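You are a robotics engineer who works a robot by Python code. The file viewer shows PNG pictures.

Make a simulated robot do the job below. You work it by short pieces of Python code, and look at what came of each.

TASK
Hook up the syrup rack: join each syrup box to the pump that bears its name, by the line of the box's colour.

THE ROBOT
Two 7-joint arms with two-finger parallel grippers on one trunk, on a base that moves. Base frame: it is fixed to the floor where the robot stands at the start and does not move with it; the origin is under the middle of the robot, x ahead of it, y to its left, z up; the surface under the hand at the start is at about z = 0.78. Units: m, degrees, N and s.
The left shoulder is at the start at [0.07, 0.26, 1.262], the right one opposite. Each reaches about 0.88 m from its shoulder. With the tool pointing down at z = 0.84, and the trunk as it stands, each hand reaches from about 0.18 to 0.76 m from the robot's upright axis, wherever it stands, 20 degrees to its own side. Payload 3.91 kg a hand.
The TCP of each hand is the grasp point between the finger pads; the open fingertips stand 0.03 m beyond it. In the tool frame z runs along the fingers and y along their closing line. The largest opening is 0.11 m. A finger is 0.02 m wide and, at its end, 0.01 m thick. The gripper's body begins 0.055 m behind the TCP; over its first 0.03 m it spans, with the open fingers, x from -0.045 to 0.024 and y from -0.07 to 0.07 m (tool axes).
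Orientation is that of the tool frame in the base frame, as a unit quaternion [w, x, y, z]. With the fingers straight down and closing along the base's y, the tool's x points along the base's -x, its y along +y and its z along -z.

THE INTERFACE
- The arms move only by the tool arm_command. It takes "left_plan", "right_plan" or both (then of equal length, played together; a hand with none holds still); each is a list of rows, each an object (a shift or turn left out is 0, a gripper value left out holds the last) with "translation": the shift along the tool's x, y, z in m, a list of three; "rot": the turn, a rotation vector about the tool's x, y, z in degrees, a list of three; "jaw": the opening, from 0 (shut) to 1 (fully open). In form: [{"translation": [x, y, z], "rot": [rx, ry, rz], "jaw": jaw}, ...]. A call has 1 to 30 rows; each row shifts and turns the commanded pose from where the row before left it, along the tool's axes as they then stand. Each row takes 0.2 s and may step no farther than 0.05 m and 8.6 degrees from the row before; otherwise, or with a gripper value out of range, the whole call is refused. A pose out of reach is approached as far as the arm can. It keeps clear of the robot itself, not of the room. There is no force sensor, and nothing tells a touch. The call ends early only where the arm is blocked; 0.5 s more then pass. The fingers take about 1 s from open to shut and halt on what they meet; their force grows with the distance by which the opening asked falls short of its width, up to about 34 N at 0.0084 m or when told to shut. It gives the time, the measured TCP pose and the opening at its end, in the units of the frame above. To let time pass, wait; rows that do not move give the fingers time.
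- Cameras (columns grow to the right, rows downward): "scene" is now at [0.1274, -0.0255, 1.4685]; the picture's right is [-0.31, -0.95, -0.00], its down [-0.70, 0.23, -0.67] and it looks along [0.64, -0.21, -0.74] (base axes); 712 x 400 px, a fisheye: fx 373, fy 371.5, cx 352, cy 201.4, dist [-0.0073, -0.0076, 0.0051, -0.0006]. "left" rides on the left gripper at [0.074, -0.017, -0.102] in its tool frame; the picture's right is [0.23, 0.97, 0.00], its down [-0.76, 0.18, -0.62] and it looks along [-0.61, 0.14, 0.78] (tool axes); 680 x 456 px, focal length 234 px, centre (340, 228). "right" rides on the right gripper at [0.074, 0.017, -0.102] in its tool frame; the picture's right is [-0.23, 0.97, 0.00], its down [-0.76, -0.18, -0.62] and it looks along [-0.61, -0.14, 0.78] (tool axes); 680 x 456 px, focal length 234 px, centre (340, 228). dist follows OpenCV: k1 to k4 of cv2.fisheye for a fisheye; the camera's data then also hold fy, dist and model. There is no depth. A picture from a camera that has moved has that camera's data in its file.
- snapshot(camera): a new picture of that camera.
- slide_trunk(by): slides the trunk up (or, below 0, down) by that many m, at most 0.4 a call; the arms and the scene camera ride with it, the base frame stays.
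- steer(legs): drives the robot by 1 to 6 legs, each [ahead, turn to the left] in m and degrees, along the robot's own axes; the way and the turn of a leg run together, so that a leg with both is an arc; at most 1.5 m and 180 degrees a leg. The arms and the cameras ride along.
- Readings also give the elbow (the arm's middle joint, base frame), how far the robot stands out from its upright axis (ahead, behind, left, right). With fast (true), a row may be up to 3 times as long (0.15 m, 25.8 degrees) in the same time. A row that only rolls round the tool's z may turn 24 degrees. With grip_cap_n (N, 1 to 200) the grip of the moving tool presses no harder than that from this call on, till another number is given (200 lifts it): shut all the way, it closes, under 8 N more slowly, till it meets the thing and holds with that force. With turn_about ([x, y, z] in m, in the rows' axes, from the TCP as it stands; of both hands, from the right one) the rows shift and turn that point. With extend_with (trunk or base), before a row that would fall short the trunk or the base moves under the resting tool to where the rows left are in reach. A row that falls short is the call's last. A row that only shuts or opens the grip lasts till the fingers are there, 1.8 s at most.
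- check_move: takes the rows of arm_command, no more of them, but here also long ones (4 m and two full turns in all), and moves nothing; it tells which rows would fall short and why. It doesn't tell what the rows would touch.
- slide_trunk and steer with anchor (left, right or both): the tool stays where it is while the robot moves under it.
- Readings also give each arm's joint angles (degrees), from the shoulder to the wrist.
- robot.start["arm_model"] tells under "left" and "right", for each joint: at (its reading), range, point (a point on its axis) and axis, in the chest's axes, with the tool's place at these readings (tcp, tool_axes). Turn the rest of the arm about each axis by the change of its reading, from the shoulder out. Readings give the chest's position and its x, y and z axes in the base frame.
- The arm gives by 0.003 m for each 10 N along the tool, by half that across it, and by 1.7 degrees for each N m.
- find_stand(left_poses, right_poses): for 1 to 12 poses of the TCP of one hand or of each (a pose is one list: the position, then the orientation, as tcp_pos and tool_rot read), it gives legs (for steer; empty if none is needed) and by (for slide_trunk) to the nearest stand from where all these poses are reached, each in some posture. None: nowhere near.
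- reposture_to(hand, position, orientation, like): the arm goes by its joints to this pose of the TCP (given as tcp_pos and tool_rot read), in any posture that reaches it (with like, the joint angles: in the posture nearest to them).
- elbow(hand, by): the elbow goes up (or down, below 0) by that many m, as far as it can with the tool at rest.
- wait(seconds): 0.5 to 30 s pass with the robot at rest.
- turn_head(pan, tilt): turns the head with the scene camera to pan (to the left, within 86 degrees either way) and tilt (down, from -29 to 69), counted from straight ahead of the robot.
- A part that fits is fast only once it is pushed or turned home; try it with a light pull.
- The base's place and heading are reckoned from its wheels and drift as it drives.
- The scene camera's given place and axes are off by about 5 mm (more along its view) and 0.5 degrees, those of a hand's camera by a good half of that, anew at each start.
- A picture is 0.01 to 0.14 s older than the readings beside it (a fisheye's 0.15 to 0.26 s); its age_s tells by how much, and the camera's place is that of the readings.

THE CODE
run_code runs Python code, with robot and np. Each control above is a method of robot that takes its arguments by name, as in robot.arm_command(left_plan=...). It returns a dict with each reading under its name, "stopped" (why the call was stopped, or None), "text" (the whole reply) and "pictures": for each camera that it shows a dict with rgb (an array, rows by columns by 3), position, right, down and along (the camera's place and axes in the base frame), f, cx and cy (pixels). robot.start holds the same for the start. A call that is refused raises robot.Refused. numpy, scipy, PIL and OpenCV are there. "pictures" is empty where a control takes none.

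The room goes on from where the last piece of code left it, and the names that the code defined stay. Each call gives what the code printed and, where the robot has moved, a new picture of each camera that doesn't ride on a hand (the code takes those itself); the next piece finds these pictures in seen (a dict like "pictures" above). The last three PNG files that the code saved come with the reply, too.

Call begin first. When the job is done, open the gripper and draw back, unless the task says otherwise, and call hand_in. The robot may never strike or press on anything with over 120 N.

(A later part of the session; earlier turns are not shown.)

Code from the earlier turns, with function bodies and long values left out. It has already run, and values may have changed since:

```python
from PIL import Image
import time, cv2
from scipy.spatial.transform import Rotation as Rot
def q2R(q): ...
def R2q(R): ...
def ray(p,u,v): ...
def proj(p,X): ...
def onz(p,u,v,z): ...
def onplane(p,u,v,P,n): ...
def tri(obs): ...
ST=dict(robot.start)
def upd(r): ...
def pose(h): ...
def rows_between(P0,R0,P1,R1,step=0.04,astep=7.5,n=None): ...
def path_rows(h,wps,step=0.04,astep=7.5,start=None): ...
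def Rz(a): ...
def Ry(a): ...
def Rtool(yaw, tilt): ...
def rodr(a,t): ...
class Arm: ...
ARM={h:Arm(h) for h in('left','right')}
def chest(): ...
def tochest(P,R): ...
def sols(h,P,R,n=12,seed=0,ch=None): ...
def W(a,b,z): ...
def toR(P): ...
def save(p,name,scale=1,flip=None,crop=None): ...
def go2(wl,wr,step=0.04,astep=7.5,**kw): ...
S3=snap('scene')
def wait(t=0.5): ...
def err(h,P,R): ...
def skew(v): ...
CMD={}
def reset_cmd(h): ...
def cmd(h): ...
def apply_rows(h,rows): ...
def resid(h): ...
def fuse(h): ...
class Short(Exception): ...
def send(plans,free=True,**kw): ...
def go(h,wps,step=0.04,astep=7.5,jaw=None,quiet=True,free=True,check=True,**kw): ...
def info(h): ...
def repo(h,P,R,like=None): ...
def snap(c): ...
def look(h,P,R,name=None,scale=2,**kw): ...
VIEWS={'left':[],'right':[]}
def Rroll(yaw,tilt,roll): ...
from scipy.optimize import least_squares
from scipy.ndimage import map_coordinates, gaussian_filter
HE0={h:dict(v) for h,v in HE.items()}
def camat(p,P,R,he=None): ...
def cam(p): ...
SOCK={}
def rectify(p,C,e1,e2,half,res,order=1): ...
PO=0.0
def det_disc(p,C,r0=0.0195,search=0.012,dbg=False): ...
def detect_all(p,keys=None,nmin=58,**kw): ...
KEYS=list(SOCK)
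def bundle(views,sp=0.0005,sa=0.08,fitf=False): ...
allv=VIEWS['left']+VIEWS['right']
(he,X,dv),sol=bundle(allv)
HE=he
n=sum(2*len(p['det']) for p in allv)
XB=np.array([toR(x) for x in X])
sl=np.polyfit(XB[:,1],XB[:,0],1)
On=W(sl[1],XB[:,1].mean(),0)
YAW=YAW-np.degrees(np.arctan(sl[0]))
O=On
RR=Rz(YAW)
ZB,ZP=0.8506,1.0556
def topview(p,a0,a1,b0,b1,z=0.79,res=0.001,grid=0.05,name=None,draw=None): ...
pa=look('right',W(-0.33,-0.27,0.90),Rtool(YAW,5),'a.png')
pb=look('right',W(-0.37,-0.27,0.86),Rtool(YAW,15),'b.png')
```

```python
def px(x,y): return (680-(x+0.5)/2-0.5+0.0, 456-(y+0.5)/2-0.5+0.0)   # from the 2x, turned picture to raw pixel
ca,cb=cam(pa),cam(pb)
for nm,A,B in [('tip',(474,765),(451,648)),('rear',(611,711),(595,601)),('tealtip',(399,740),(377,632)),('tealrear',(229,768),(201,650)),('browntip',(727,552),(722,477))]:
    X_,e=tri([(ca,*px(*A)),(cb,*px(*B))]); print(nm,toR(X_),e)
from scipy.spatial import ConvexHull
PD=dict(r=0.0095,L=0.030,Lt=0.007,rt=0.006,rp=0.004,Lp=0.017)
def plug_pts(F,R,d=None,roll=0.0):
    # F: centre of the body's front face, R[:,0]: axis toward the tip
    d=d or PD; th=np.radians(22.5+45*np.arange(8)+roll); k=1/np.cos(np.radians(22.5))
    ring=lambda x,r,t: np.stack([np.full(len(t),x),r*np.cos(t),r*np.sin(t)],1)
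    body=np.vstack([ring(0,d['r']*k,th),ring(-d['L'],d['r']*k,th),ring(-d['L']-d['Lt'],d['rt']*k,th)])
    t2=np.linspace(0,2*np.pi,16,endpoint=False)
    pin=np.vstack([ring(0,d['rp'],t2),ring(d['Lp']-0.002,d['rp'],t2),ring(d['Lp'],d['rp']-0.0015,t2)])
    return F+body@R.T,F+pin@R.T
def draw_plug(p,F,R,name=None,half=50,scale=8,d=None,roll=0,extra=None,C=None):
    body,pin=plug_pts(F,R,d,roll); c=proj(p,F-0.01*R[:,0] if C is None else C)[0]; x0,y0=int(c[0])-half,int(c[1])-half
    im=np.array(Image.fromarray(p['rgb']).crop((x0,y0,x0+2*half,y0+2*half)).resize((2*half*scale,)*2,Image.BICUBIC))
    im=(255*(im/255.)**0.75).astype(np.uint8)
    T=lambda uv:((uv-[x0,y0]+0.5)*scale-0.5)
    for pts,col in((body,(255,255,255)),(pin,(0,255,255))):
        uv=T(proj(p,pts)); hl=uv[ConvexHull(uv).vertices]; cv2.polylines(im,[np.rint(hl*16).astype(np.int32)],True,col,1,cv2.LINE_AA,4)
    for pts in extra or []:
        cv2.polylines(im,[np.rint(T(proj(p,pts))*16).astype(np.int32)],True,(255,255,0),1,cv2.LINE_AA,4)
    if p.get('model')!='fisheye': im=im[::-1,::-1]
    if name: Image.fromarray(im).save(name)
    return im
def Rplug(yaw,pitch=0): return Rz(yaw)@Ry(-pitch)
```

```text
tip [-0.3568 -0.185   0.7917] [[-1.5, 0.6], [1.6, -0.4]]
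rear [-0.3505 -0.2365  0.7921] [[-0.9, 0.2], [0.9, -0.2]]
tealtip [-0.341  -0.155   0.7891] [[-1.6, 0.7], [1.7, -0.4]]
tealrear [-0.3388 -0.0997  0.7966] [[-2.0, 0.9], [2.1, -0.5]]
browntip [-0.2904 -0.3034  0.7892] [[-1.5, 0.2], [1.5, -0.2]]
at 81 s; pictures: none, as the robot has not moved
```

```python
def sample_rgb(p,uv,img=None):
    a=p['rgb'] if img is None else img
    return np.stack([map_coordinates(a[...,c].astype(float),[uv[...,1],uv[...,0]],order=1,mode='nearest') for c in range(3)],-1)
def inpoly(poly,pts):
    poly=poly.astype(np.float32); return np.array([cv2.pointPolygonTest(poly,(float(x),float(y)),True) for x,y in pts])
def outline(p,F,R,d=None,roll=0,parts=(0,1),sp=1.0):
    # returns list of (part, i, j, t): points on hull edges
    P3=plug_pts(F,R,d,roll); UV=[proj(p,x) for x in P3]; HV=[ConvexHull(u).vertices for u in UV]; out=[]
    dd=d or PD
    cab=proj(p,np.array([F-(dd['L']+dd['Lt'])*R[:,0],F-(dd['L']+dd['Lt']+0.03)*R[:,0]])); pxm=p['f']/((F-p['position'])@p['along'])
    for k in parts:
        hv=HV[k]
        for i,j in zip(hv,np.roll(hv,-1)):
            A,B=UV[k][i],UV[k][j]; Ln=np.linalg.norm(B-A); n=int(Ln/sp+0.5)
            if n<1: continue
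            t=(np.arange(n)+0.5)/n; pts=A+t[:,None]*(B-A); nr=np.array([B[1]-A[1],A[0]-B[0]])/Ln
            ok=inpoly(UV[1-k][HV[1-k]],pts)<-1.5
            if k==0:
                v=cab[1]-cab[0]; s_=np.clip((pts-cab[0])@v/(v@v),0,1); ok&=np.linalg.norm(pts-cab[0]-s_[:,None]*v,axis=1)>0.0045*pxm+1.5
            for tt,pt in zip(t[ok],pts[ok]): out.append((k,i,j,tt,pt,nr))
    return out
def find_edges(p,ol,rng=3.0,mincon=25,mask=None):
    if not ol: return []
    pts=np.array([o[4] for o in ol]); nr=np.array([o[5] for o in ol]); s_=np.arange(-rng-1,rng+1.01,0.25)
    pr=sample_rgb(p,pts[:,None]+s_[None,:,None]*nr[:,None]); g=np.linalg.norm(pr[:,6:]-pr[:,:-6],axis=2); sm=s_[3:-3]
    j=(g*np.exp(-0.5*(sm/(1.3*rng))**2)).argmax(1); out=[]; H,Wd=p['rgb'].shape[:2]
    for n,o in enumerate(ol):
        if g[n,j[n]]<mincon or not(2<pts[n,0]<Wd-3 and 2<pts[n,1]<H-3): continue
        if mask is not None and mask[int(round(pts[n,1])),int(round(pts[n,0]))]: continue
        lo,hi=max(0,j[n]-4),j[n]+5; w=np.clip(g[n,lo:hi]-0.6*g[n,j[n]],0,None); e=(w*sm[lo:hi]).sum()/w.sum()
        out.append((o[0],o[1],o[2],o[3],pts[n]+e*nr[n],nr[n]))
    return out
def edge_res(p,F,R,ed,d=None,roll=0):
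    UV=[proj(p,x) for x in plug_pts(F,R,d,roll)]
    return np.array([((1-t)*UV[k][i]+t*UV[k][j]-e)@n for k,i,j,t,e,n in ed])
init=[(W(-0.3548,-0.201,0.791),YAW+97),(W(-0.409,-0.208,0.791),YAW+97),(W(-0.340,-0.138,0.791),YAW-91)]
use=[(0,0),(0,1),(1,1),(2,0),(2,1)]
def unp(x):
    d=dict(r=x[0]*1e-3,L=x[1]*1e-3,Lt=x[2]*1e-3,rt=x[3]*1e-3,rp=x[4]*1e-3,Lp=x[5]*1e-3)
    cs=[dict(ca,position=ca['position']+x[7:10]*5e-4),dict(cb,position=cb['position']-x[7:10]*5e-4)]
    pl=[(init[i][0]+np.r_[x[10+4*i:12+4*i],x[6]]*1e-3,Rplug(init[i][1]+x[12+4*i],x[13+4*i])) for i in range(3)]
    return d,cs,pl
x=np.r_[9.5,30,7,6,4,17,0,np.zeros(15)]
for it,rg in enumerate([4,3,3,2,2,1.5]):
    d,cs,pl=unp(x); eds=[find_edges(cs[c],outline(cs[c],*pl[i],d),rg) for i,c in use]
    def f(x):
        d,cs,pl=unp(x); return np.concatenate([edge_res(cs[c],*pl[i],e,d) for (i,c),e in zip(use,eds)]+[x[7:10]*1.0,x[13::4]*0.5])
    sol=least_squares(f,x,loss='cauchy',f_scale=0.5); x=sol.x
print(x,np.median(np.abs(sol.fun)))
d,cs,pl=unp(x)
ims=[draw_plug(cs[c],*pl[i],d=d,half=55,scale=4) for i,c in use]
Image.fromarray(np.vstack([np.hstack(ims[:3]),np.hstack(ims[3:]+[ims[0]*0])])).save('a.png')
```

```text
[ 11.299   30.9185   7.0062   8.9019   3.627   20.3693 -14.8042  -0.013   -5.0491   9.9371   6.7245   2.0297  -5.7948  -7.0537   3.7375   2.3481
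  -3.5511  -8.4424   6.8448   8.1532  -2.942   -7.6061] 0.37068986358626393
at 81 s; pictures: a.png
```

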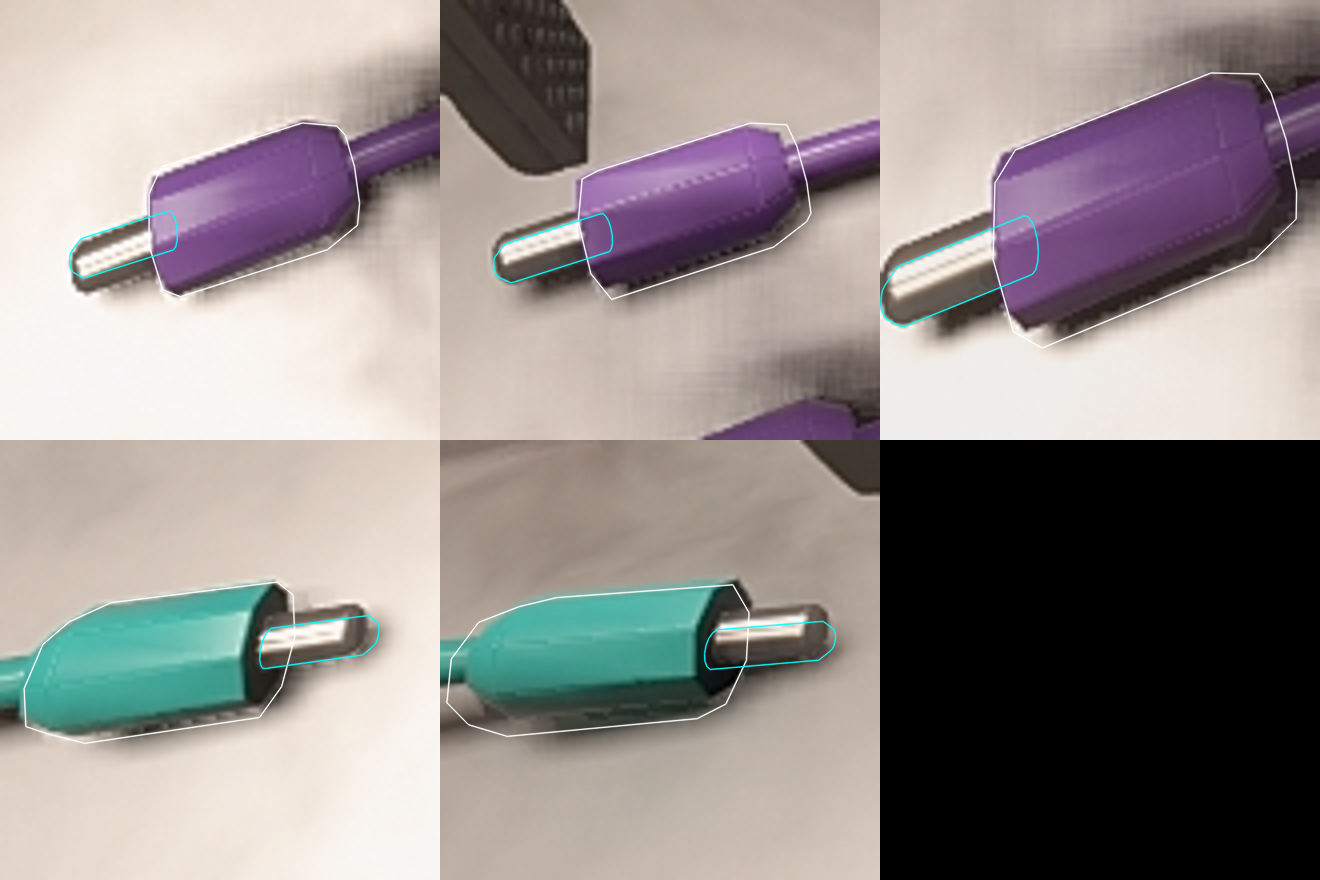

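```python
BG={'right':np.array([1,0.86,0.75]),'left':np.array([1,0.82,0.68])}
def colourness(p,F,R,col=None):
    if col is None:
        pts=F-np.linspace(0.004,0.03,12)[:,None]*R[:,0]; col=np.median(sample_rgb(p,proj(p,pts)),0)
    b=BG[p['hand']]; b=b/np.linalg.norm(b); n=col-(col@b)*b; n/=np.linalg.norm(n)
    return p['rgb'].astype(float)@n, col@n
def find_edges(p,ol,S,lev,rng=3.0,mask=None):
    if not ol: return []
    pts=np.array([o[4] for o in ol]); nr=np.array([o[5] for o in ol]); s_=np.arange(-rng-1.5,rng+1.51,0.25)
    uv=pts[:,None]+s_[None,:,None]*nr[:,None]
    pr=map_coordinates(S,[uv[...,1],uv[...,0]],order=1,mode='nearest'); g=pr[:,:-8]-pr[:,8:]; sm=s_[4:-4]
    gg=g/(np.clip(pr[:,:-8],0,None)+0.35*lev)
    j=(gg*np.exp(-0.5*(sm/(1.5*rng))**2)).argmax(1); out=[]; H,Wd=S.shape
    for n,o in enumerate(ol):
        if not(2<pts[n,0]<Wd-3 and 2<pts[n,1]<H-3): continue
        lo,hi=max(0,j[n]-6),j[n]+5; gm=g[n,lo:hi].max()
        if gm<0.15*lev or gg[n,j[n]]<0.2: continue
        w=np.clip(g[n,lo:hi]-0.6*gm,0,None); e=(w*sm[lo:hi]).sum()/w.sum(); pe=pts[n]+e*nr[n]
        if mask is not None and mask[int(np.clip(round(pe[1]),0,H-1)),int(np.clip(round(pe[0]),0,Wd-1))]: continue
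        out.append((o[0],o[1],o[2],o[3],pe,nr[n]))
    return out
for p_ in (ca,VIEWS['left'][4]): print(np.median(p_['rgb'][20:120,200:500].reshape(-1,3),0))
print(np.median(ca['rgb'][190:260,280:380].reshape(-1,3),0))
def unp(x):
    d=dict(r=x[0]*1e-3,L=x[1]*1e-3,Lt=x[2]*1e-3,rt=x[3]*1e-3,rp=x[4]*1e-3,Lp=x[5]*1e-3)
    cs=[dict(ca,position=ca['position']+x[7:10]*5e-4),dict(cb,position=cb['position']-x[7:10]*5e-4)]
    pl=[(init[i][0]+np.r_[x[10+5*i:12+5*i],x[6]]*1e-3,Rplug(init[i][1]+x[12+5*i],x[13+5*i])) for i in range(3)]
    return d,cs,pl,x[14::5]
best=None
for r0 in ([0,0,0],[20,0,0],[20,20,20],[10,10,10],[-10,-10,-10]):
    x=np.r_[9.5,30,7,6,4.2,17,0,np.zeros(18)]; x[14::5]=r0
    for it,rg in enumerate([4,3,3,2,2,1.5]):
        d,cs,pl,ro=unp(x); eds=[find_edges(cs[c],outline(cs[c],*pl[i],d,ro[i],parts=(0,)),*colourness(cs[c],*pl[i]),rg) for i,c in use]
        def f(x):
            d,cs,pl,ro=unp(x); return np.concatenate([edge_res(cs[c],*pl[i],e,d,ro[i]) for (i,c),e in zip(use,eds)]+[x[7:10]*0.4,x[13::5]*0.3,x[4:6]-[4.2,17]])
        sol=least_squares(f,x,loss='soft_l1',f_scale=0.4); x=sol.x
    print(np.round(x,1),np.mean(np.abs(sol.fun)))
    if best is None or np.mean(np.abs(sol.fun))<best[0]: best=(np.mean(np.abs(sol.fun)),x)
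d,cs,pl,ro=unp(best[1])
ims=[draw_plug(cs[c],*pl[i],d=d,half=55,scale=4,roll=ro[i]) for i,c in use]
Image.fromarray(np.vstack([np.hstack(ims[:3]),np.hstack(ims[3:]+[ims[0]*0])])).save('a.png')
```

```text
[126. 111. 119.]
[112.  92.  80.]
[152. 131. 120.]
[  8.8  30.1   6.1   5.9   4.2  17.    1.2   0.5  -3.2  -0.8   0.3   0.8  -0.3   1.6 -12.    0.5   1.4   1.7   0.5  -0.    1.1  -0.5  -0.8  -7.
  -5.3] 0.43379198023972876
[  8.9  30.4   6.    6.1   4.2  17.    0.1   0.9  -2.1  -1.8   0.8   0.9  -1.3  -0.8  31.6   1.8   1.3  -0.8  -0.3 -15.5   1.2  -0.9  -0.6  -8.4
 -23.6] 0.3771569697141364
[ 8.7 30.4  5.8  6.3  4.2 17.   2.   0.  -3.1 -0.2 -0.1  1.   0.4  3.2 33.7  1.4  1.3 -0.4  1.3 26.1  0.3 -3.3  0.7 -9.8 31. ] 0.3446629126508536
[ 8.9 30.3  5.6  5.8  4.2 17.   1.2 -0.6 -2.9  0.4 -0.   0.7 -0.8  0.2 31.6  0.6  1.   1.3 -0.2  0.6  0.1 -1.3 -1.  -7.7  7.2] 0.38046299204021716
[  8.7  31.    5.1   5.9   4.2  17.    2.5   0.1  -3.3  -0.3  -0.3   1.1   1.2   4.9 -11.2   0.4   1.4   1.7   2.7 -11.    0.3  -1.6  -0.1  -7.7
  -0.8] 0.43562891664756515
at 81 s; pictures: a.png
```

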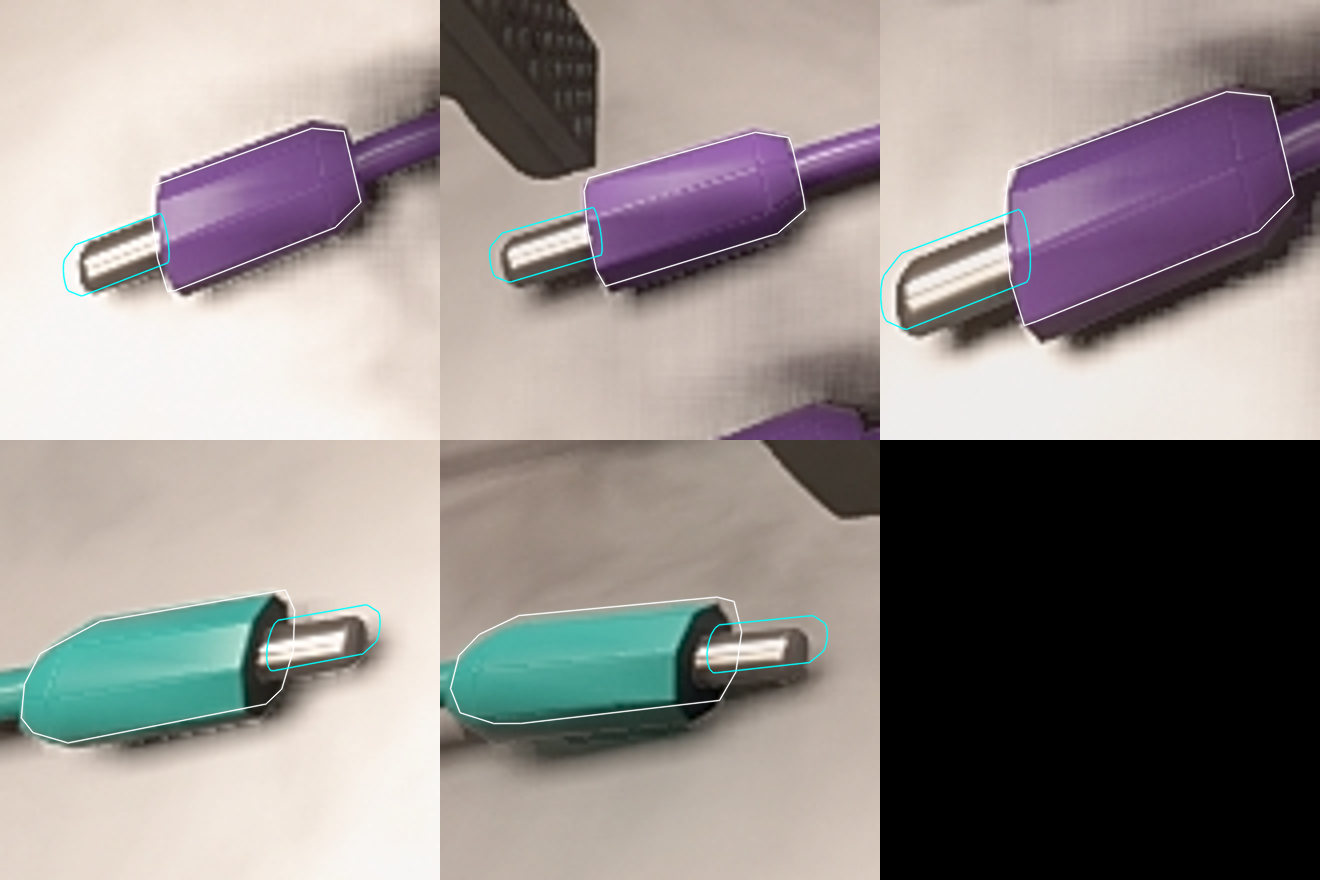

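```python
PD=dict(r=0.0095,L=0.0305,Lt=0.006,rt=0.006,rp=0.004,Lp=0.015)
ZT=0.7806
for p_ in (pa,pb): print(RR.T@(p_['tcp'][0]-p_['cmd'][0])*1000, np.degrees(Rot.from_matrix(p_['tcp'][1]@p_['cmd'][1].T).as_rotvec()))
def park(h,z=1.05):
    sg=1 if h=='left' else -1; P,R=cmd(h); a,b,_=toR(P)
    wps=[]
    if P[2]<0.95: wps.append((W(min(a,-0.12),b,0.97),None))
    wps.append((W(-0.30,sg*0.62,z),Rtool(YAW+sg*10,30)))
    go(h,wps)
park('right');park('left');info('right');info('left')
sc=snap('scene')
dets={}
for k in KEYS:
    d_=det_disc(sc,SOCK[k],r0=0.0198 if k[0]=='B' else 0.0185,search=0.02)
    if d_ and d_['n']>40: dets[k]=d_
print({k:np.round((RR.T@(d_['X']-SOCK[k]))[1:]*1000).tolist() for k,d_ in dets.items()})
def scam(p,x=None):
    x=SX if x is None else x
    Rc=np.stack([p['right'],p['down'],p['along']],1); q=dict(p); q['position']=p['position']+Rc@x[:3]*1e-3
    q['right'],q['down'],q['along']=(Rc@Rot.from_rotvec(np.radians(x[3:])).as_matrix()).T; return q
ex=[(W(-0.3568,-0.186,0.791),None)]
f=lambda x: np.r_[((proj(scam(sc,x),np.array([SOCK[k] for k in dets]))-np.array([d_['uv'] for d_ in dets.values()]))/0.3).ravel(),x/[6,6,8,.5,.5,.5]]
sol=least_squares(f,np.zeros(6),loss='soft_l1'); SX=sol.x; print(SX,np.abs(sol.fun).mean())
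def overview(name='top.png',z=0.79,draw=None):
    p=scam(snap('scene')); topview(p,-0.48,0.02,-0.70,0.70,z=z,res=0.001,grid=0.05,name=name,draw=draw); return p
S4=overview()
```

```text
[ 1.3734 -2.2156  0.3843] [ 0.0886 -0.0472 -0.0665]
[ 0.9123  0.0551 -0.1166] [ 0.1367 -0.0794  0.0194]
right hand would fall short: row 3 (row 3: joint 5, 7 at its end (1 is at the shoulder); short by 0.025 m and 0.0 degrees; another posture of the arm reaches the last pose; with extend_with the robot looks for a place from which the rows are in reach)
Traceback (most recent call last):
  File "code19", line 10, in <module>
    park('right');park('left');info('right');info('left')
    ~~~~^^^^^^^^^
  File "code19", line 9, in park
    go(h,wps)
    ~~^^^^^^^
  File "code12", line 40, in go
    if 'would fall short' in t: print(t); raise Short()
                                          ^^^^^^^^^^^^^
Short
at 81 s; pictures: scene
```

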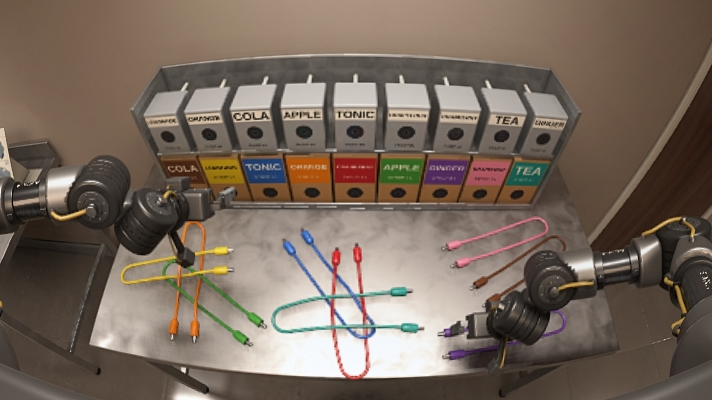

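```python
rd=np.array([np.r_[(p_['tcp'][0]-p_['cmd'][0])*1000,np.degrees(Rot.from_matrix(p_['tcp'][1]@p_['cmd'][1].T).as_rotvec())] for p_ in allv])
print('slope',(rd*dv).sum(0)/(rd*rd).sum(0),'rd sd',rd.std(0),'corr',[round(np.corrcoef(rd[:,i],dv[:,i])[0,1],2) for i in range(6)])
info('right')
def parkpose(h):
    sg=1 if h=='left' else -1; return W(-0.30,sg*0.62,1.05),Rtool(YAW+sg*35,35)
go('right',[(W(-0.32,-0.32,0.93),Rtool(YAW-20,25)),parkpose('right')]); info('right')
go('left',[parkpose('left')]); info('left')
sc=snap('scene')
dets={}
for k in KEYS:
    d_=det_disc(sc,SOCK[k],r0=0.0198 if k[0]=='B' else 0.0185,search=0.02)
    if d_ and d_['n']>40: dets[k]=d_
print({k:np.round((RR.T@(d_['X']-SOCK[k]))[1:]*1000).tolist() for k,d_ in dets.items()})
def scam(p,x=None):
    x=SX if x is None else x
    Rc=np.stack([p['right'],p['down'],p['along']],1); q=dict(p); q['position']=p['position']+Rc@x[:3]*1e-3
    q['right'],q['down'],q['along']=(Rc@Rot.from_rotvec(np.radians(x[3:])).as_matrix()).T; return q
f=lambda x: np.r_[((proj(scam(sc,x),np.array([SOCK[k] for k in dets]))-np.array([d_['uv'] for d_ in dets.values()]))/0.3).ravel(),x/[6,6,8,.5,.5,.5]]
sol=least_squares(f,np.zeros(6),loss='soft_l1'); SX=sol.x; print(SX,np.abs(sol.fun).mean())
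def overview(name='top.png',z=0.79,draw=None):
    p=scam(snap('scene')); topview(p,-0.48,0.02,-0.70,0.70,z=z,res=0.001,grid=0.05,name=name,draw=draw); return p
S4=overview()
```

```text
slope [0.3681 0.6068 0.2039 0.5537 0.1974 0.4237] rd sd [0.8661 0.9401 0.6785 0.1053 0.1083 0.1132] corr [np.float64(0.64), np.float64(0.83), np.float64(0.39), np.float64(0.79), np.float64(0.51), np.float64(0.69)]
right cmd [-0.3697 -0.2699  0.8599] res [ 0.9  0.1 -0.1] [ 0.1 -0.1  0. ] w 0.11 J [58.1, 43.7, -110.0, 116.1, -49.3, -51.8, 149.3]
right hand would fall short: row 3 (row 3: joint 5, 7 at its end (1 is at the shoulder); short by 0.011 m and 3.0 degrees; another posture of the arm reaches the last pose; with extend_with the robot looks for a place from which the rows are in reach)
Traceback (most recent call last):
  File "code20", line 6, in <module>
    go('right',[(W(-0.32,-0.32,0.93),Rtool(YAW-20,25)),parkpose('right')]); info('right')
    ~~^^^^^^^^^^^^^^^^^^^^^^^^^^^^^^^^^^^^^^^^^^^^^^^^^^^^^^^^^^^^^^^^^^^^
  File "code12", line 40, in go
    if 'would fall short' in t: print(t); raise Short()
                                          ^^^^^^^^^^^^^
Short
at 81 s; pictures: scene
```

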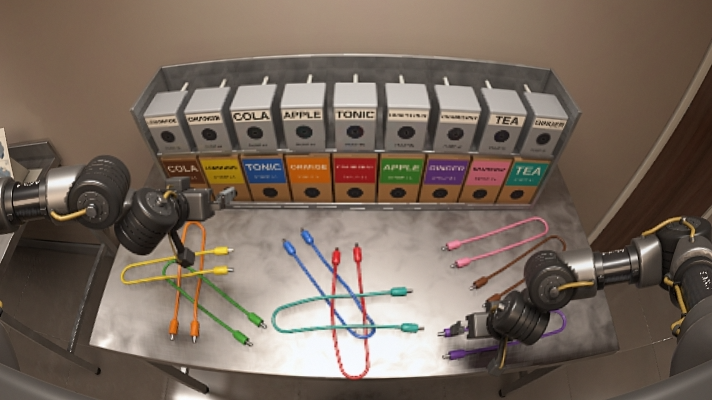

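```python
def interp(P0,R0,wps,step=0.04,astep=8):
    out=[]
    for P1,R1 in wps:
        P1=np.array(P1,float);R1=R0 if R1 is None else R1; dv_=Rot.from_matrix(R0.T@R1).as_rotvec()
        n=int(max(1,np.ceil(np.linalg.norm(P1-P0)/step),np.ceil(np.degrees(np.linalg.norm(dv_))/astep)))
        out+=[(P0+(P1-P0)*(i+1)/n,R0@Rot.from_rotvec(dv_*(i+1)/n).as_matrix()) for i in range(n)]; P0,R0=P1,R1
    return out
def trace(h,wps,q=None,start=None,verbose=True,center=0.0):
    q=np.array(ST[h+'_joint angles']) if q is None else q; P0,R0=cmd(h) if start is None else start; out=[]
    for P,R in interp(P0,R0,wps):
        q,e=ARM[h].ik(*tochest(P,R),q,it=20 if center else 40,center=center); out.append((q,e))
        if verbose: print(np.round(q),round(e,4),np.round(toR(P),2))
    return out
wps=[(W(-0.32,-0.32,0.93),Rtool(YAW-20,25)),parkpose('right')]
trace('right',wps); print(len(path_rows('right',wps,start=cmd('right'))))
print(robot.check_move(right_plan=path_rows('right',wps[:1],start=cmd('right')))['text'])
print(robot.check_move(right_plan=path_rows('right',[(W(-0.25,-0.30,0.92),Rtool(YAW-20,15))],start=cmd('right'))))
```

```text
[  61.   45. -109.  119.  -56.  -55.  161.] 0.0001 [-0.35 -0.29  0.88]
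[  62.   46. -106.  121.  -64.  -56.  172.] 0.0016 [-0.34 -0.3   0.91]
[ 49.  47. -81. 121. -84. -60. 172.] 0.0453 [-0.32 -0.32  0.93]
[ 46.  52. -75. 123. -84. -59. 172.] 0.0227 [-0.32 -0.35  0.94]
[ 45.  58. -72. 124. -80. -57. 171.] 0.0 [-0.32 -0.39  0.96]
[ 44.  64. -70. 124. -74. -55. 165.] 0.0 [-0.31 -0.42  0.97]
[ 43.  69. -68. 123. -68. -53. 159.] 0.0 [-0.31 -0.45  0.98]
[ 42.  74. -66. 122. -63. -50. 153.] 0.0 [-0.31 -0.49  1.  ]
[ 42.  79. -65. 120. -57. -47. 148.] 0.0 [-0.31 -0.52  1.01]
[ 41.  83. -65. 118. -53. -44. 144.] 0.0 [-0.3  -0.55  1.02]
[ 41.  86. -64. 115. -49. -41. 141.] 0.0 [-0.3  -0.59  1.04]
[ 41.  89. -64. 112. -46. -37. 138.] 0.0 [-0.3  -0.62  1.05]
12
right hand would fall short: row 3 (row 3: joint 5, 7 at its end (1 is at the shoulder); short by 0.011 m and 3.0 degrees; another posture of the arm reaches the last pose; with extend_with the robot looks for a place from which the rows are in reach)
{'stopped': None, 'text': 'every row is in reach', 'every row is in reach': '', 'pictures': {}}
at 81 s; pictures: scene
```

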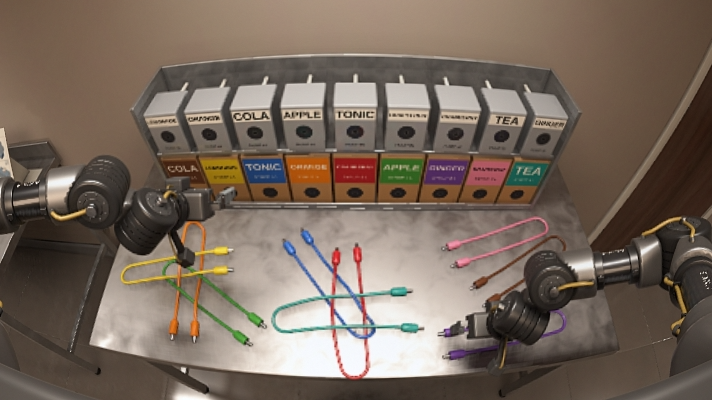

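```python
def parkpose(h):
    sg=1 if h=='left' else -1; return W(-0.30,sg*0.60,1.08),Rtool(YAW-sg*25,30)
def cam(p):
    P,R=p['cmd']; Pm,Rm=p['tcp']; w=0.45
    return camat(p,P+w*(Pm-P),Rot.from_rotvec(w*Rot.from_matrix(Rm@R.T).as_rotvec()).as_matrix()@R)
go('right',[(W(-0.32,-0.32,0.93),Rtool(YAW+20,15)),parkpose('right')]); info('right')
go('left',[parkpose('left')]); info('left')
sc=snap('scene')
dets={}
for k in KEYS:
    d_=det_disc(sc,SOCK[k],r0=0.0198 if k[0]=='B' else 0.0185,search=0.02)
    if d_ and d_['n']>40: dets[k]=d_
print({k:np.round((RR.T@(d_['X']-SOCK[k]))[1:]*1000).tolist() for k,d_ in dets.items()})
def scam(p,x=None):
    x=SX if x is None else x
    Rc=np.stack([p['right'],p['down'],p['along']],1); q=dict(p); q['position']=p['position']+Rc@x[:3]*1e-3
    q['right'],q['down'],q['along']=(Rc@Rot.from_rotvec(np.radians(x[3:])).as_matrix()).T; return q
f=lambda x: np.r_[((proj(scam(sc,x),np.array([SOCK[k] for k in dets]))-np.array([d_['uv'] for d_ in dets.values()]))/0.3).ravel(),x/[6,6,8,.5,.5,.5]]
sol=least_squares(f,np.zeros(6),loss='soft_l1'); SX=sol.x; print(SX,np.abs(sol.fun).mean())
def overview(name='top.png',z=0.79,draw=None):
    p=scam(snap('scene')); topview(p,-0.48,0.02,-0.70,0.70,z=z,res=0.001,grid=0.05,name=name,draw=draw); return p
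S4=overview()
```

```text
right cmd [-0.2995 -0.6002  1.0799] res [ 0.9 -0.4 -0.2] [-0.  -0.   0.2] w 0.11 J [77.0, 93.2, -93.4, 99.6, -45.2, 7.2, 73.0]
left cmd [-0.3008  0.5997  1.0806] res [-2.1 -0.5  1.3] [0.1 0.  0. ] w 0.1099 J [77.6, 91.3, -92.9, 97.0, -46.6, 8.5, 71.5]
{'B1': [-1.0, -9.0], 'P1': [-2.0, -7.0], 'B2': [-1.0, -8.0], 'P2': [-2.0, -7.0], 'B3': [-3.0, -7.0], 'P3': [-3.0, -6.0], 'B4': [-3.0, -6.0], 'P4': [-3.0, -5.0], 'B5': [-4.0, -6.0], 'P5': [-3.0, -4.0], 'B6': [-4.0, -6.0], 'P6': [-4.0, -4.0], 'B7': [-5.0, -5.0], 'P7': [-4.0, -3.0], 'B8': [-5.0, -4.0], 'P8': [-4.0, -2.0], 'B9': [-5.0, -3.0], 'P9': [-4.0, -2.0]}
[-2.5992 -0.274  -0.2497  0.2205 -0.0958  0.237 ] 0.24962540186820859
at 86 s; pictures: scene, top.png
```

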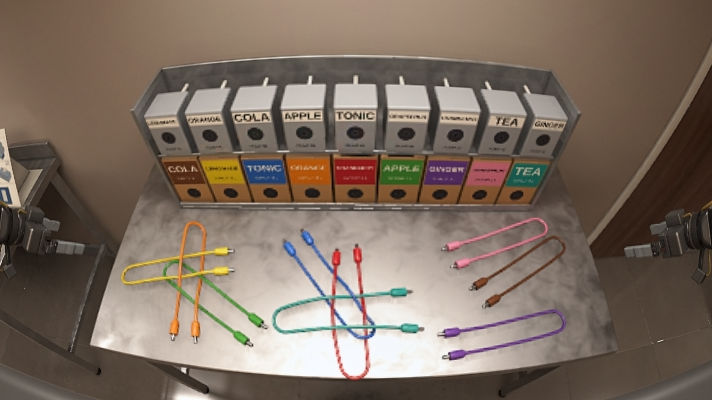

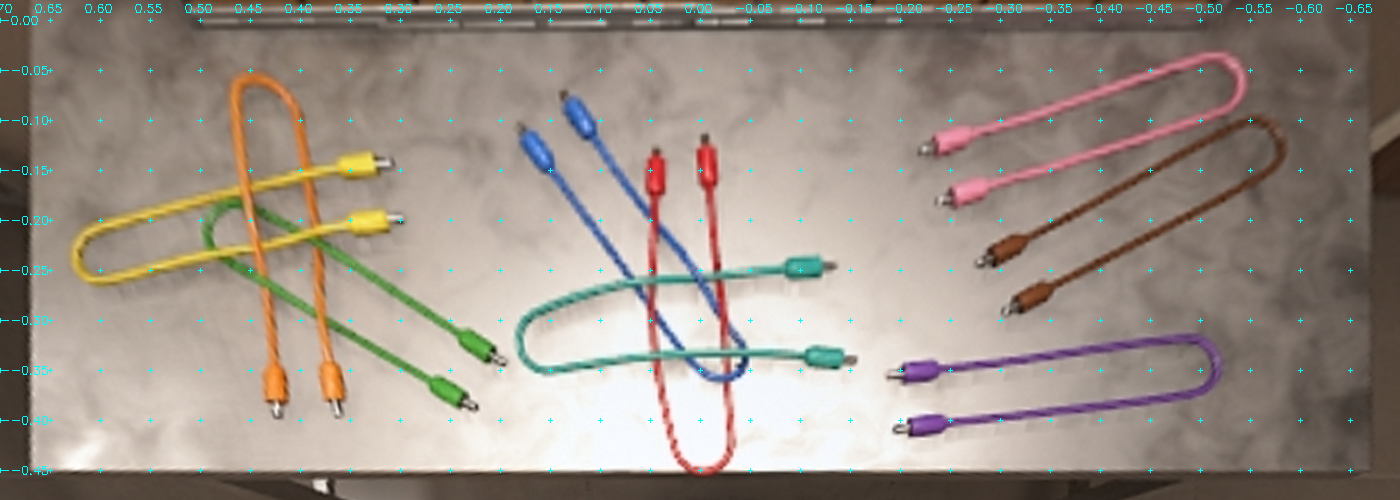

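```python
TILT=30.0; FWD=0.028; DOWN=0.0235
def tv(x,y,z=0.7901): return W(0.02-y/1000,0.70-x/1000,z)
def tvyaw(x0,y0,x1,y1): return YAW+np.degrees(np.arctan2(-(x1-x0),-(y1-y0)))
def grasp_pose(F,yaw,tilt=TILT,fwd=FWD,z=None):
    d=Rz(yaw)[:,0]; P=F-fwd*d; t=np.radians(tilt)
    P[2]=ZT+0.002+0.03*np.cos(t)+0.01*abs(np.sin(t)) if z is None else z
    return P,Rtool(yaw,tilt)
COL={}
def colourS(p,col):
    b=BG[p['hand']]; b=b/np.linalg.norm(b); n=col-(col@b)*b; n/=np.linalg.norm(n)
    return p['rgb'].astype(float)@n, col@n
def fit_table(p,F,yaw,name='fit.png',rng=0.008,dyaw=10,pitch=0,freez=False):
    R=Rplug(yaw,pitch); S,lev=colourness(p,F,R); M=np.clip(gaussian_filter(S,1)/lev,0,0.6)
    xs=np.linspace(-0.032,-0.002,7); best=None
    ins=np.array([[x,y,0] for x in xs for y in(-0.006,0,0.006)]); outs=np.array([[x,y,0] for x in xs for y in(-0.014,0.014)]+[[0.014,y,0] for y in(-.006,0,.006)]*2+[[-0.047,y,0] for y in(-.009,.009)]*2)
    for dyw in np.arange(-dyaw,dyaw+.1,2.5):
        R=Rplug(yaw+dyw,pitch); g=np.arange(-rng,rng+1e-6,0.001); D=np.stack(np.meshgrid(g,g,[0]),-1).reshape(-1,3)
        def sm(pts):
            uv=proj(p,(F+D[:,None]+(pts@R.T)[None]).reshape(-1,3)); return map_coordinates(M,[uv[:,1],uv[:,0]],order=1).reshape(len(D),-1).mean(1)
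        sc=sm(ins)-sm(outs); k=sc.argmax()
        if best is None or sc[k]>best[0]: best=(sc[k],F+D[k],yaw+dyw)
    F0,y0=best[1:]; x=np.array([0,0,0,0,pitch,0.])
    un=lambda x:(F0+x[:3]*1e-3,Rplug(y0+x[3],x[4]))
    for rg in (3,2,2,1.5):
        ed=find_edges(p,outline(p,*un(x),roll=x[5],parts=(0,)),*colourness(p,*un(x)),rg)
        sol=least_squares(lambda x:np.r_[edge_res(p,*un(x),ed,roll=x[5]),x[2]*(0.3 if freez else 5),(x[4]-pitch)*(0.2 if freez else 1),x[5]*0.1],x,loss='soft_l1',f_scale=0.5); x=sol.x
    Ff,Rf=un(x); im=draw_plug(p,Ff,Rf,name,half=60,scale=5,roll=x[5])
    print('plug',np.round(toR(Ff),4),'yaw %.1f pitch %.1f roll %.0f'%(y0+x[3]-YAW,x[4],x[5]),'moved',np.round(RR.T@(Ff-F)*1000,1),'res %.2f n %d'%(np.abs(sol.fun).mean(),len(ed)))
    return Ff,y0+x[3]
F=tv(935,146); yw=tvyaw(970,134,920,151)
Pg,Rg=grasp_pose(F,yw)
go('right',[(Pg+[0,0,0.16],Rg),(Pg+[0,0,0.05],Rg)],jaw=0.42); wait(); info('right')
p=snap('right'); save(p,'r.png',1.5,True)
F,yw=fit_table(cam(p),F,yw)
```

```text
right cmd [-0.1174 -0.2606  0.8645] res [-0.3  2.4  2.4] [-0.2  0.  -0.1] w 0.0463 J [67.9, 12.0, -132.0, 21.2, -36.2, 58.8, 19.7]
plug [-0.1243 -0.2376  0.7901] yaw 108.1 pitch -1.0 roll -4 moved [ 1.7 -2.6  0. ] res 0.21 n 127
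at 90 s; pictures: scene, r.png, fit.png
```

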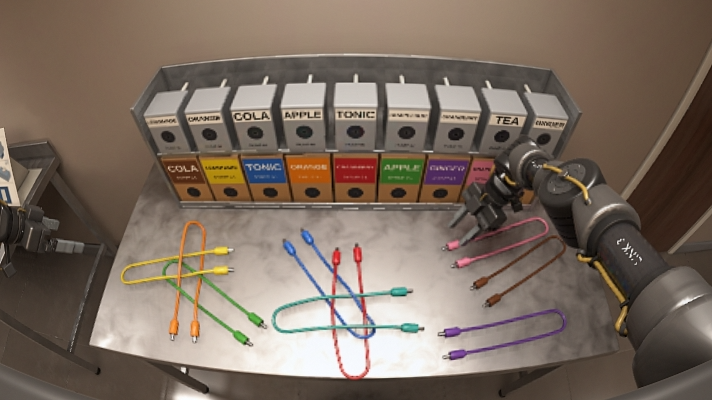

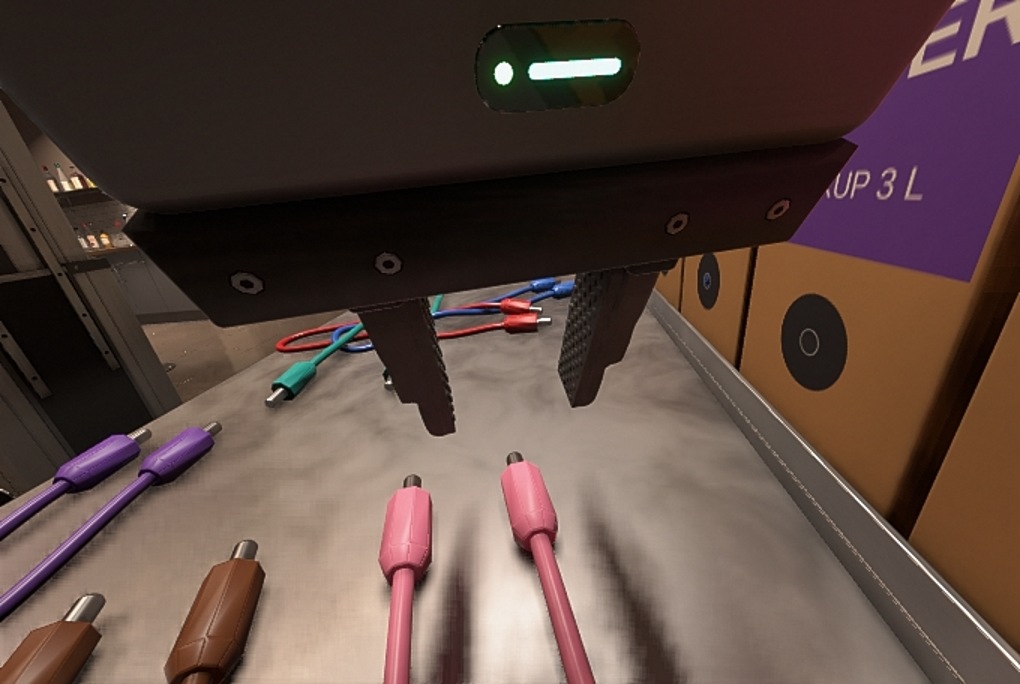

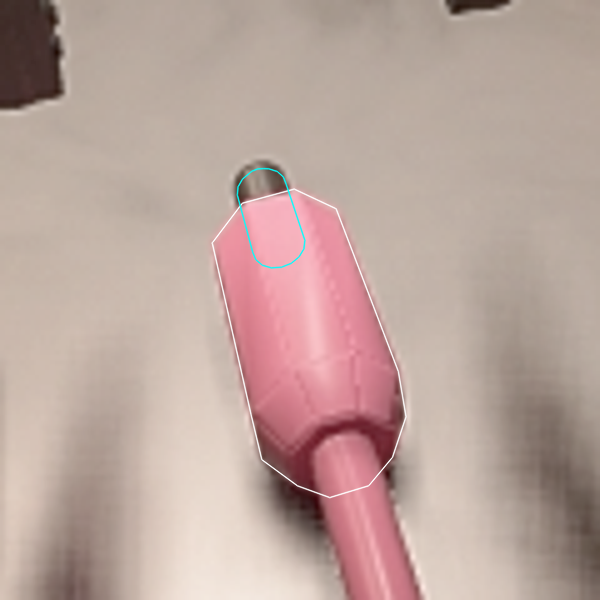

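```python
def trunk(z,anchor=None):
    by=z-ST['chest position'][2]; old={h:dict(CMD[h]) for h in ARM}
    r=upd(robot.slide_trunk(by=float(by),**({'anchor':anchor} if anchor else {})))
    for h in ARM: reset_cmd(h)
    print('chest',ST['chest position']); return r
def hullpts(h):
    sg=1 if h=='right' else -1; pts=[]
    pts+=[[x,y,z] for x in(-0.045,0.028) for y in(-0.075,0.075) for z in(-0.055,-0.125)]
    pts+=[[0.074+x,sg*0.02+y,-0.102+z] for x in(-0.015,0.045) for y in(-0.028,0.028) for z in(0.018,-0.04)]
    pts+=[[0.055*np.cos(t),0.055*np.sin(t),z] for t in np.arange(8)*np.pi/4 for z in(-0.14,-0.24)]
    return np.array(pts)
def clear(h,P,R):
    X=np.array([toR(x) for x in P+hullpts(h)@R.T]); low=X[:,2]<1.17
    return (-X[low,0].max() if low.any() else 1), X[:,2].min()-ZT
print(clear('right',*cmd('right')))
trunk(1.29,'both'); info('right'); info('left')
Pg,Rg=grasp_pose(F,yw); print(clear('right',Pg,Rg))
Pi,Ri=SOCK['B8']-FWD*RR[:,0]+[0,0,DOWN],Rtool(YAW,TILT); print(clear('right',Pi,Ri))
wps=[(Pg,Rg),(Pg+[0,0,0.07],Rg),(Pi-0.09*RR[:,0],Ri),(Pi,Ri)]
print(robot.check_move(right_plan=path_rows('right',wps,start=cmd('right')))['text'])
```

```text
(np.float64(0.01844301272872272), np.float64(0.0971443112973025))
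chest [0.1311, -0.0568, 1.2914]
right cmd [-0.1173 -0.2588  0.867 ] res [0. 0. 0.] [0. 0. 0.] w 0.0463 J [80.0, 23.4, -118.6, 46.7, -51.3, 43.5, 15.8]
left cmd [-0.3024  0.599   1.0815] res [0. 0. 0.] [0. 0. 0.] w 0.1099 J [86.6, 92.6, -81.7, 98.9, -66.3, 10.2, 73.5]
(np.float64(0.017386611619810404), np.float64(0.046226896031426046))
(np.float64(0.01652885682970016), np.float64(0.1067461339178929))
every row is in reach
at 92 s; pictures: scene
```

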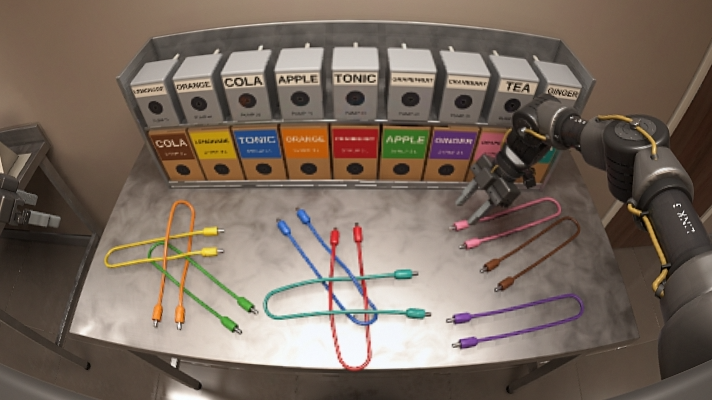

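```python
def localize(p,verbose=True,search=0.006):
    h=p['hand']; q=cam(p)
    det={**detect_all(q,[k for k in KEYS if k[0]=='B'],r0=0.0199,search=search,nmin=48),**detect_all(q,[k for k in KEYS if k[0]=='P'],r0=0.0185,search=search,nmin=46)}
    P,R=p['cmd']; Pm,Rm=p['tcp']; P0=P+0.45*(Pm-P); R0=Rot.from_rotvec(0.45*Rot.from_matrix(Rm@R.T).as_rotvec()).as_matrix()@R
    un=lambda x:(P0+x[:3]*1e-3,Rot.from_rotvec(np.radians(x[3:])).as_matrix()@R0)
    if not det:
        if verbose: print('no discs')
        return P0,R0,det
    Xs=np.array([SOCK[k] for k in det]); uv=np.array([d['uv'] for d in det.values()]); w=np.array([0.15 if d['n']>=66 else 0.35 for d in det.values()])[:,None]
    sol=least_squares(lambda x:np.r_[((proj(camat(p,*un(x)),Xs)-uv)/w).ravel(),x[:3]/1.2,x[3:]/0.15],np.zeros(6),loss='soft_l1',f_scale=2)
    Pt,Rt=un(sol.x)
    if verbose: print('loc',{k:d['n'] for k,d in det.items()},'true-cmd',np.round(RR.T@(Pt-P)*1000,1),np.round(RR.T@np.degrees(Rot.from_matrix(Rt@R.T).as_rotvec()),2),'res %.2f'%np.abs(sol.fun[:-6]).mean())
    return Pt,Rt,det
def jaw(h,w,**kw):
    r=upd(robot.arm_command(**{h+'_plan':[dict(jaw=float(w))]},**kw)); return ST[h+'_gripper_width']
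h='right'
go(h,[(Pg+[0,0,0.03],Rg)],step=0.02); wait(); info(h)
p=snap(h); localize(p)
F,yw=fit_table(cam(p),F,yw)
Pg,Rg=grasp_pose(F,yw)
go(h,[(Pg+[0,0,0.015],Rg),(Pg,Rg)],step=0.01); wait(); info(h)
p=snap(h); localize(p); save(p,'a.png',4,True,crop=(240,110,440,290))
print(jaw(h,0)); wait(); info(h)
p=snap(h); localize(p); save(p,'b.png',4,True,crop=(240,110,440,290))
```

```text
right cmd [-0.1164 -0.264   0.8441] res [-0.4  0.1  0.4] [0.1 0.  0. ] w 0.0463 J [77.1, 21.3, -120.7, 40.7, -48.9, 46.8, 14.7]
loc {'B7': 72} true-cmd [-1.4  0.6 -0.3] [0.03 0.03 0.04] res 0.04
plug [-0.1253 -0.2343  0.7902] yaw 108.3 pitch 0.3 roll 3 moved [-1.   3.2  0.1] res 0.17 n 118
right cmd [-0.1163 -0.2609  0.8134] res [-0.3 -1.3 -0.8] [ 0.1  0.1 -0.1] w 0.0463 J [73.1, 17.1, -124.6, 31.9, -44.8, 51.6, 15.0]
no discs
0.018
right cmd [-0.1163 -0.2609  0.8134] res [-1.4 -0.4  1.2] [ 0.2 -0.4 -0. ] w 0.018 J [73.2, 17.7, -123.3, 33.2, -45.3, 49.9, 14.6]
no discs
at 97 s; pictures: scene, fit.png, a.png, b.png
```

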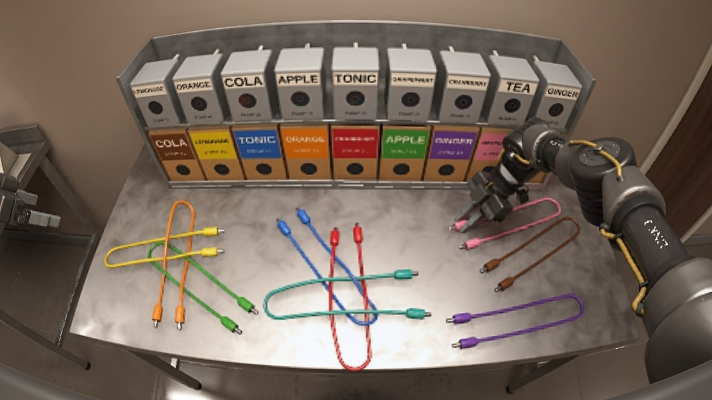

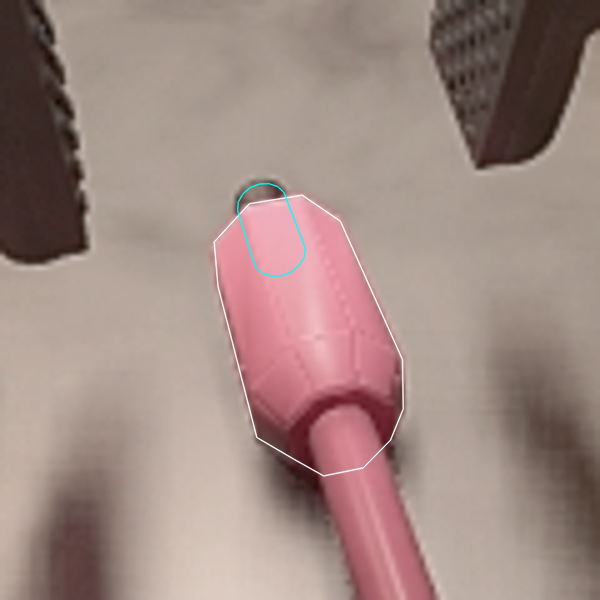

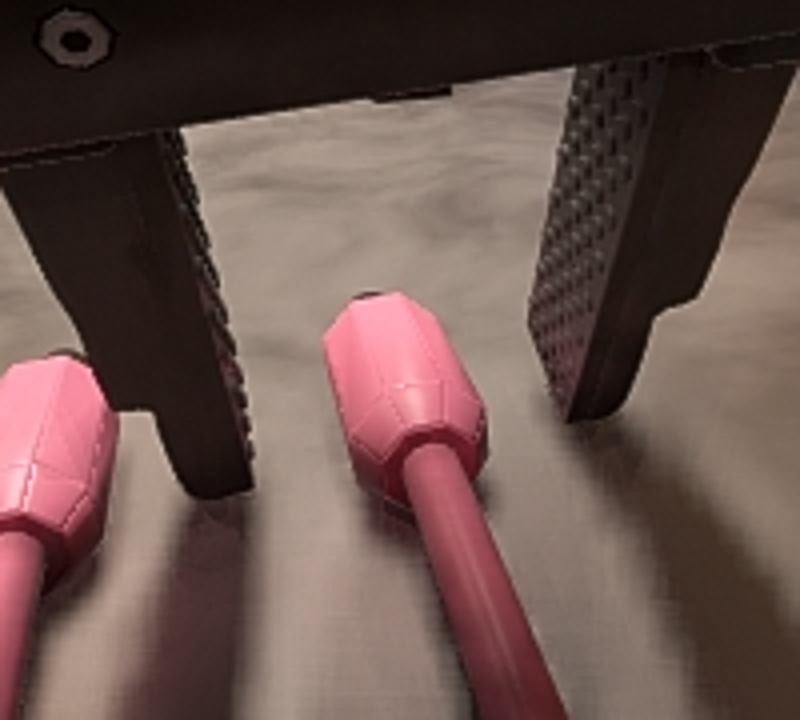

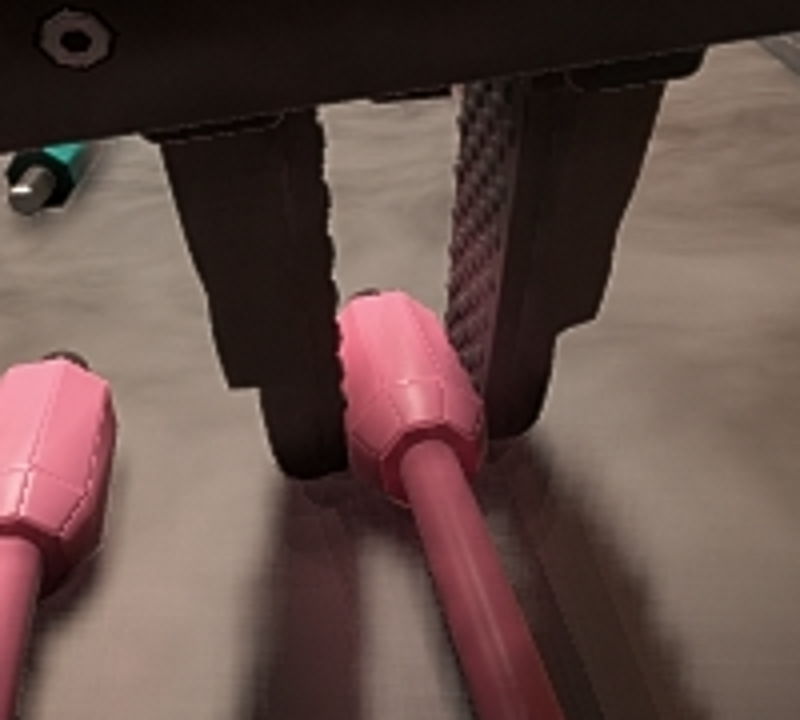

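```python
go(h,[(Pg+[0,0,0.07],Rg)],step=0.02)
s1=snap('scene')
go(h,[(Pi-0.08*RR[:,0],Ri)],step=0.02,astep=6); wait(1); info(h)
p=snap(h); localize(p); save(p,'r.png',2,True)
save(snap('scene'),'a.png',4,crop=(400,100,712,380))
```

```text
right cmd [-0.1083 -0.3301  0.874 ] res [-0.7 -0.4 -0.4] [-0.1  0.  -0. ] w 0.018 J [62.9, 44.7, -82.6, 88.3, -49.5, -35.9, 118.2]
loc {'B6': 72, 'B7': 72, 'B9': 70} true-cmd [-0.8  0.8 -0.4] [-0.02  0.03 -0.05] res 0.11
at 104 s; pictures: scene, r.png, a.png
```

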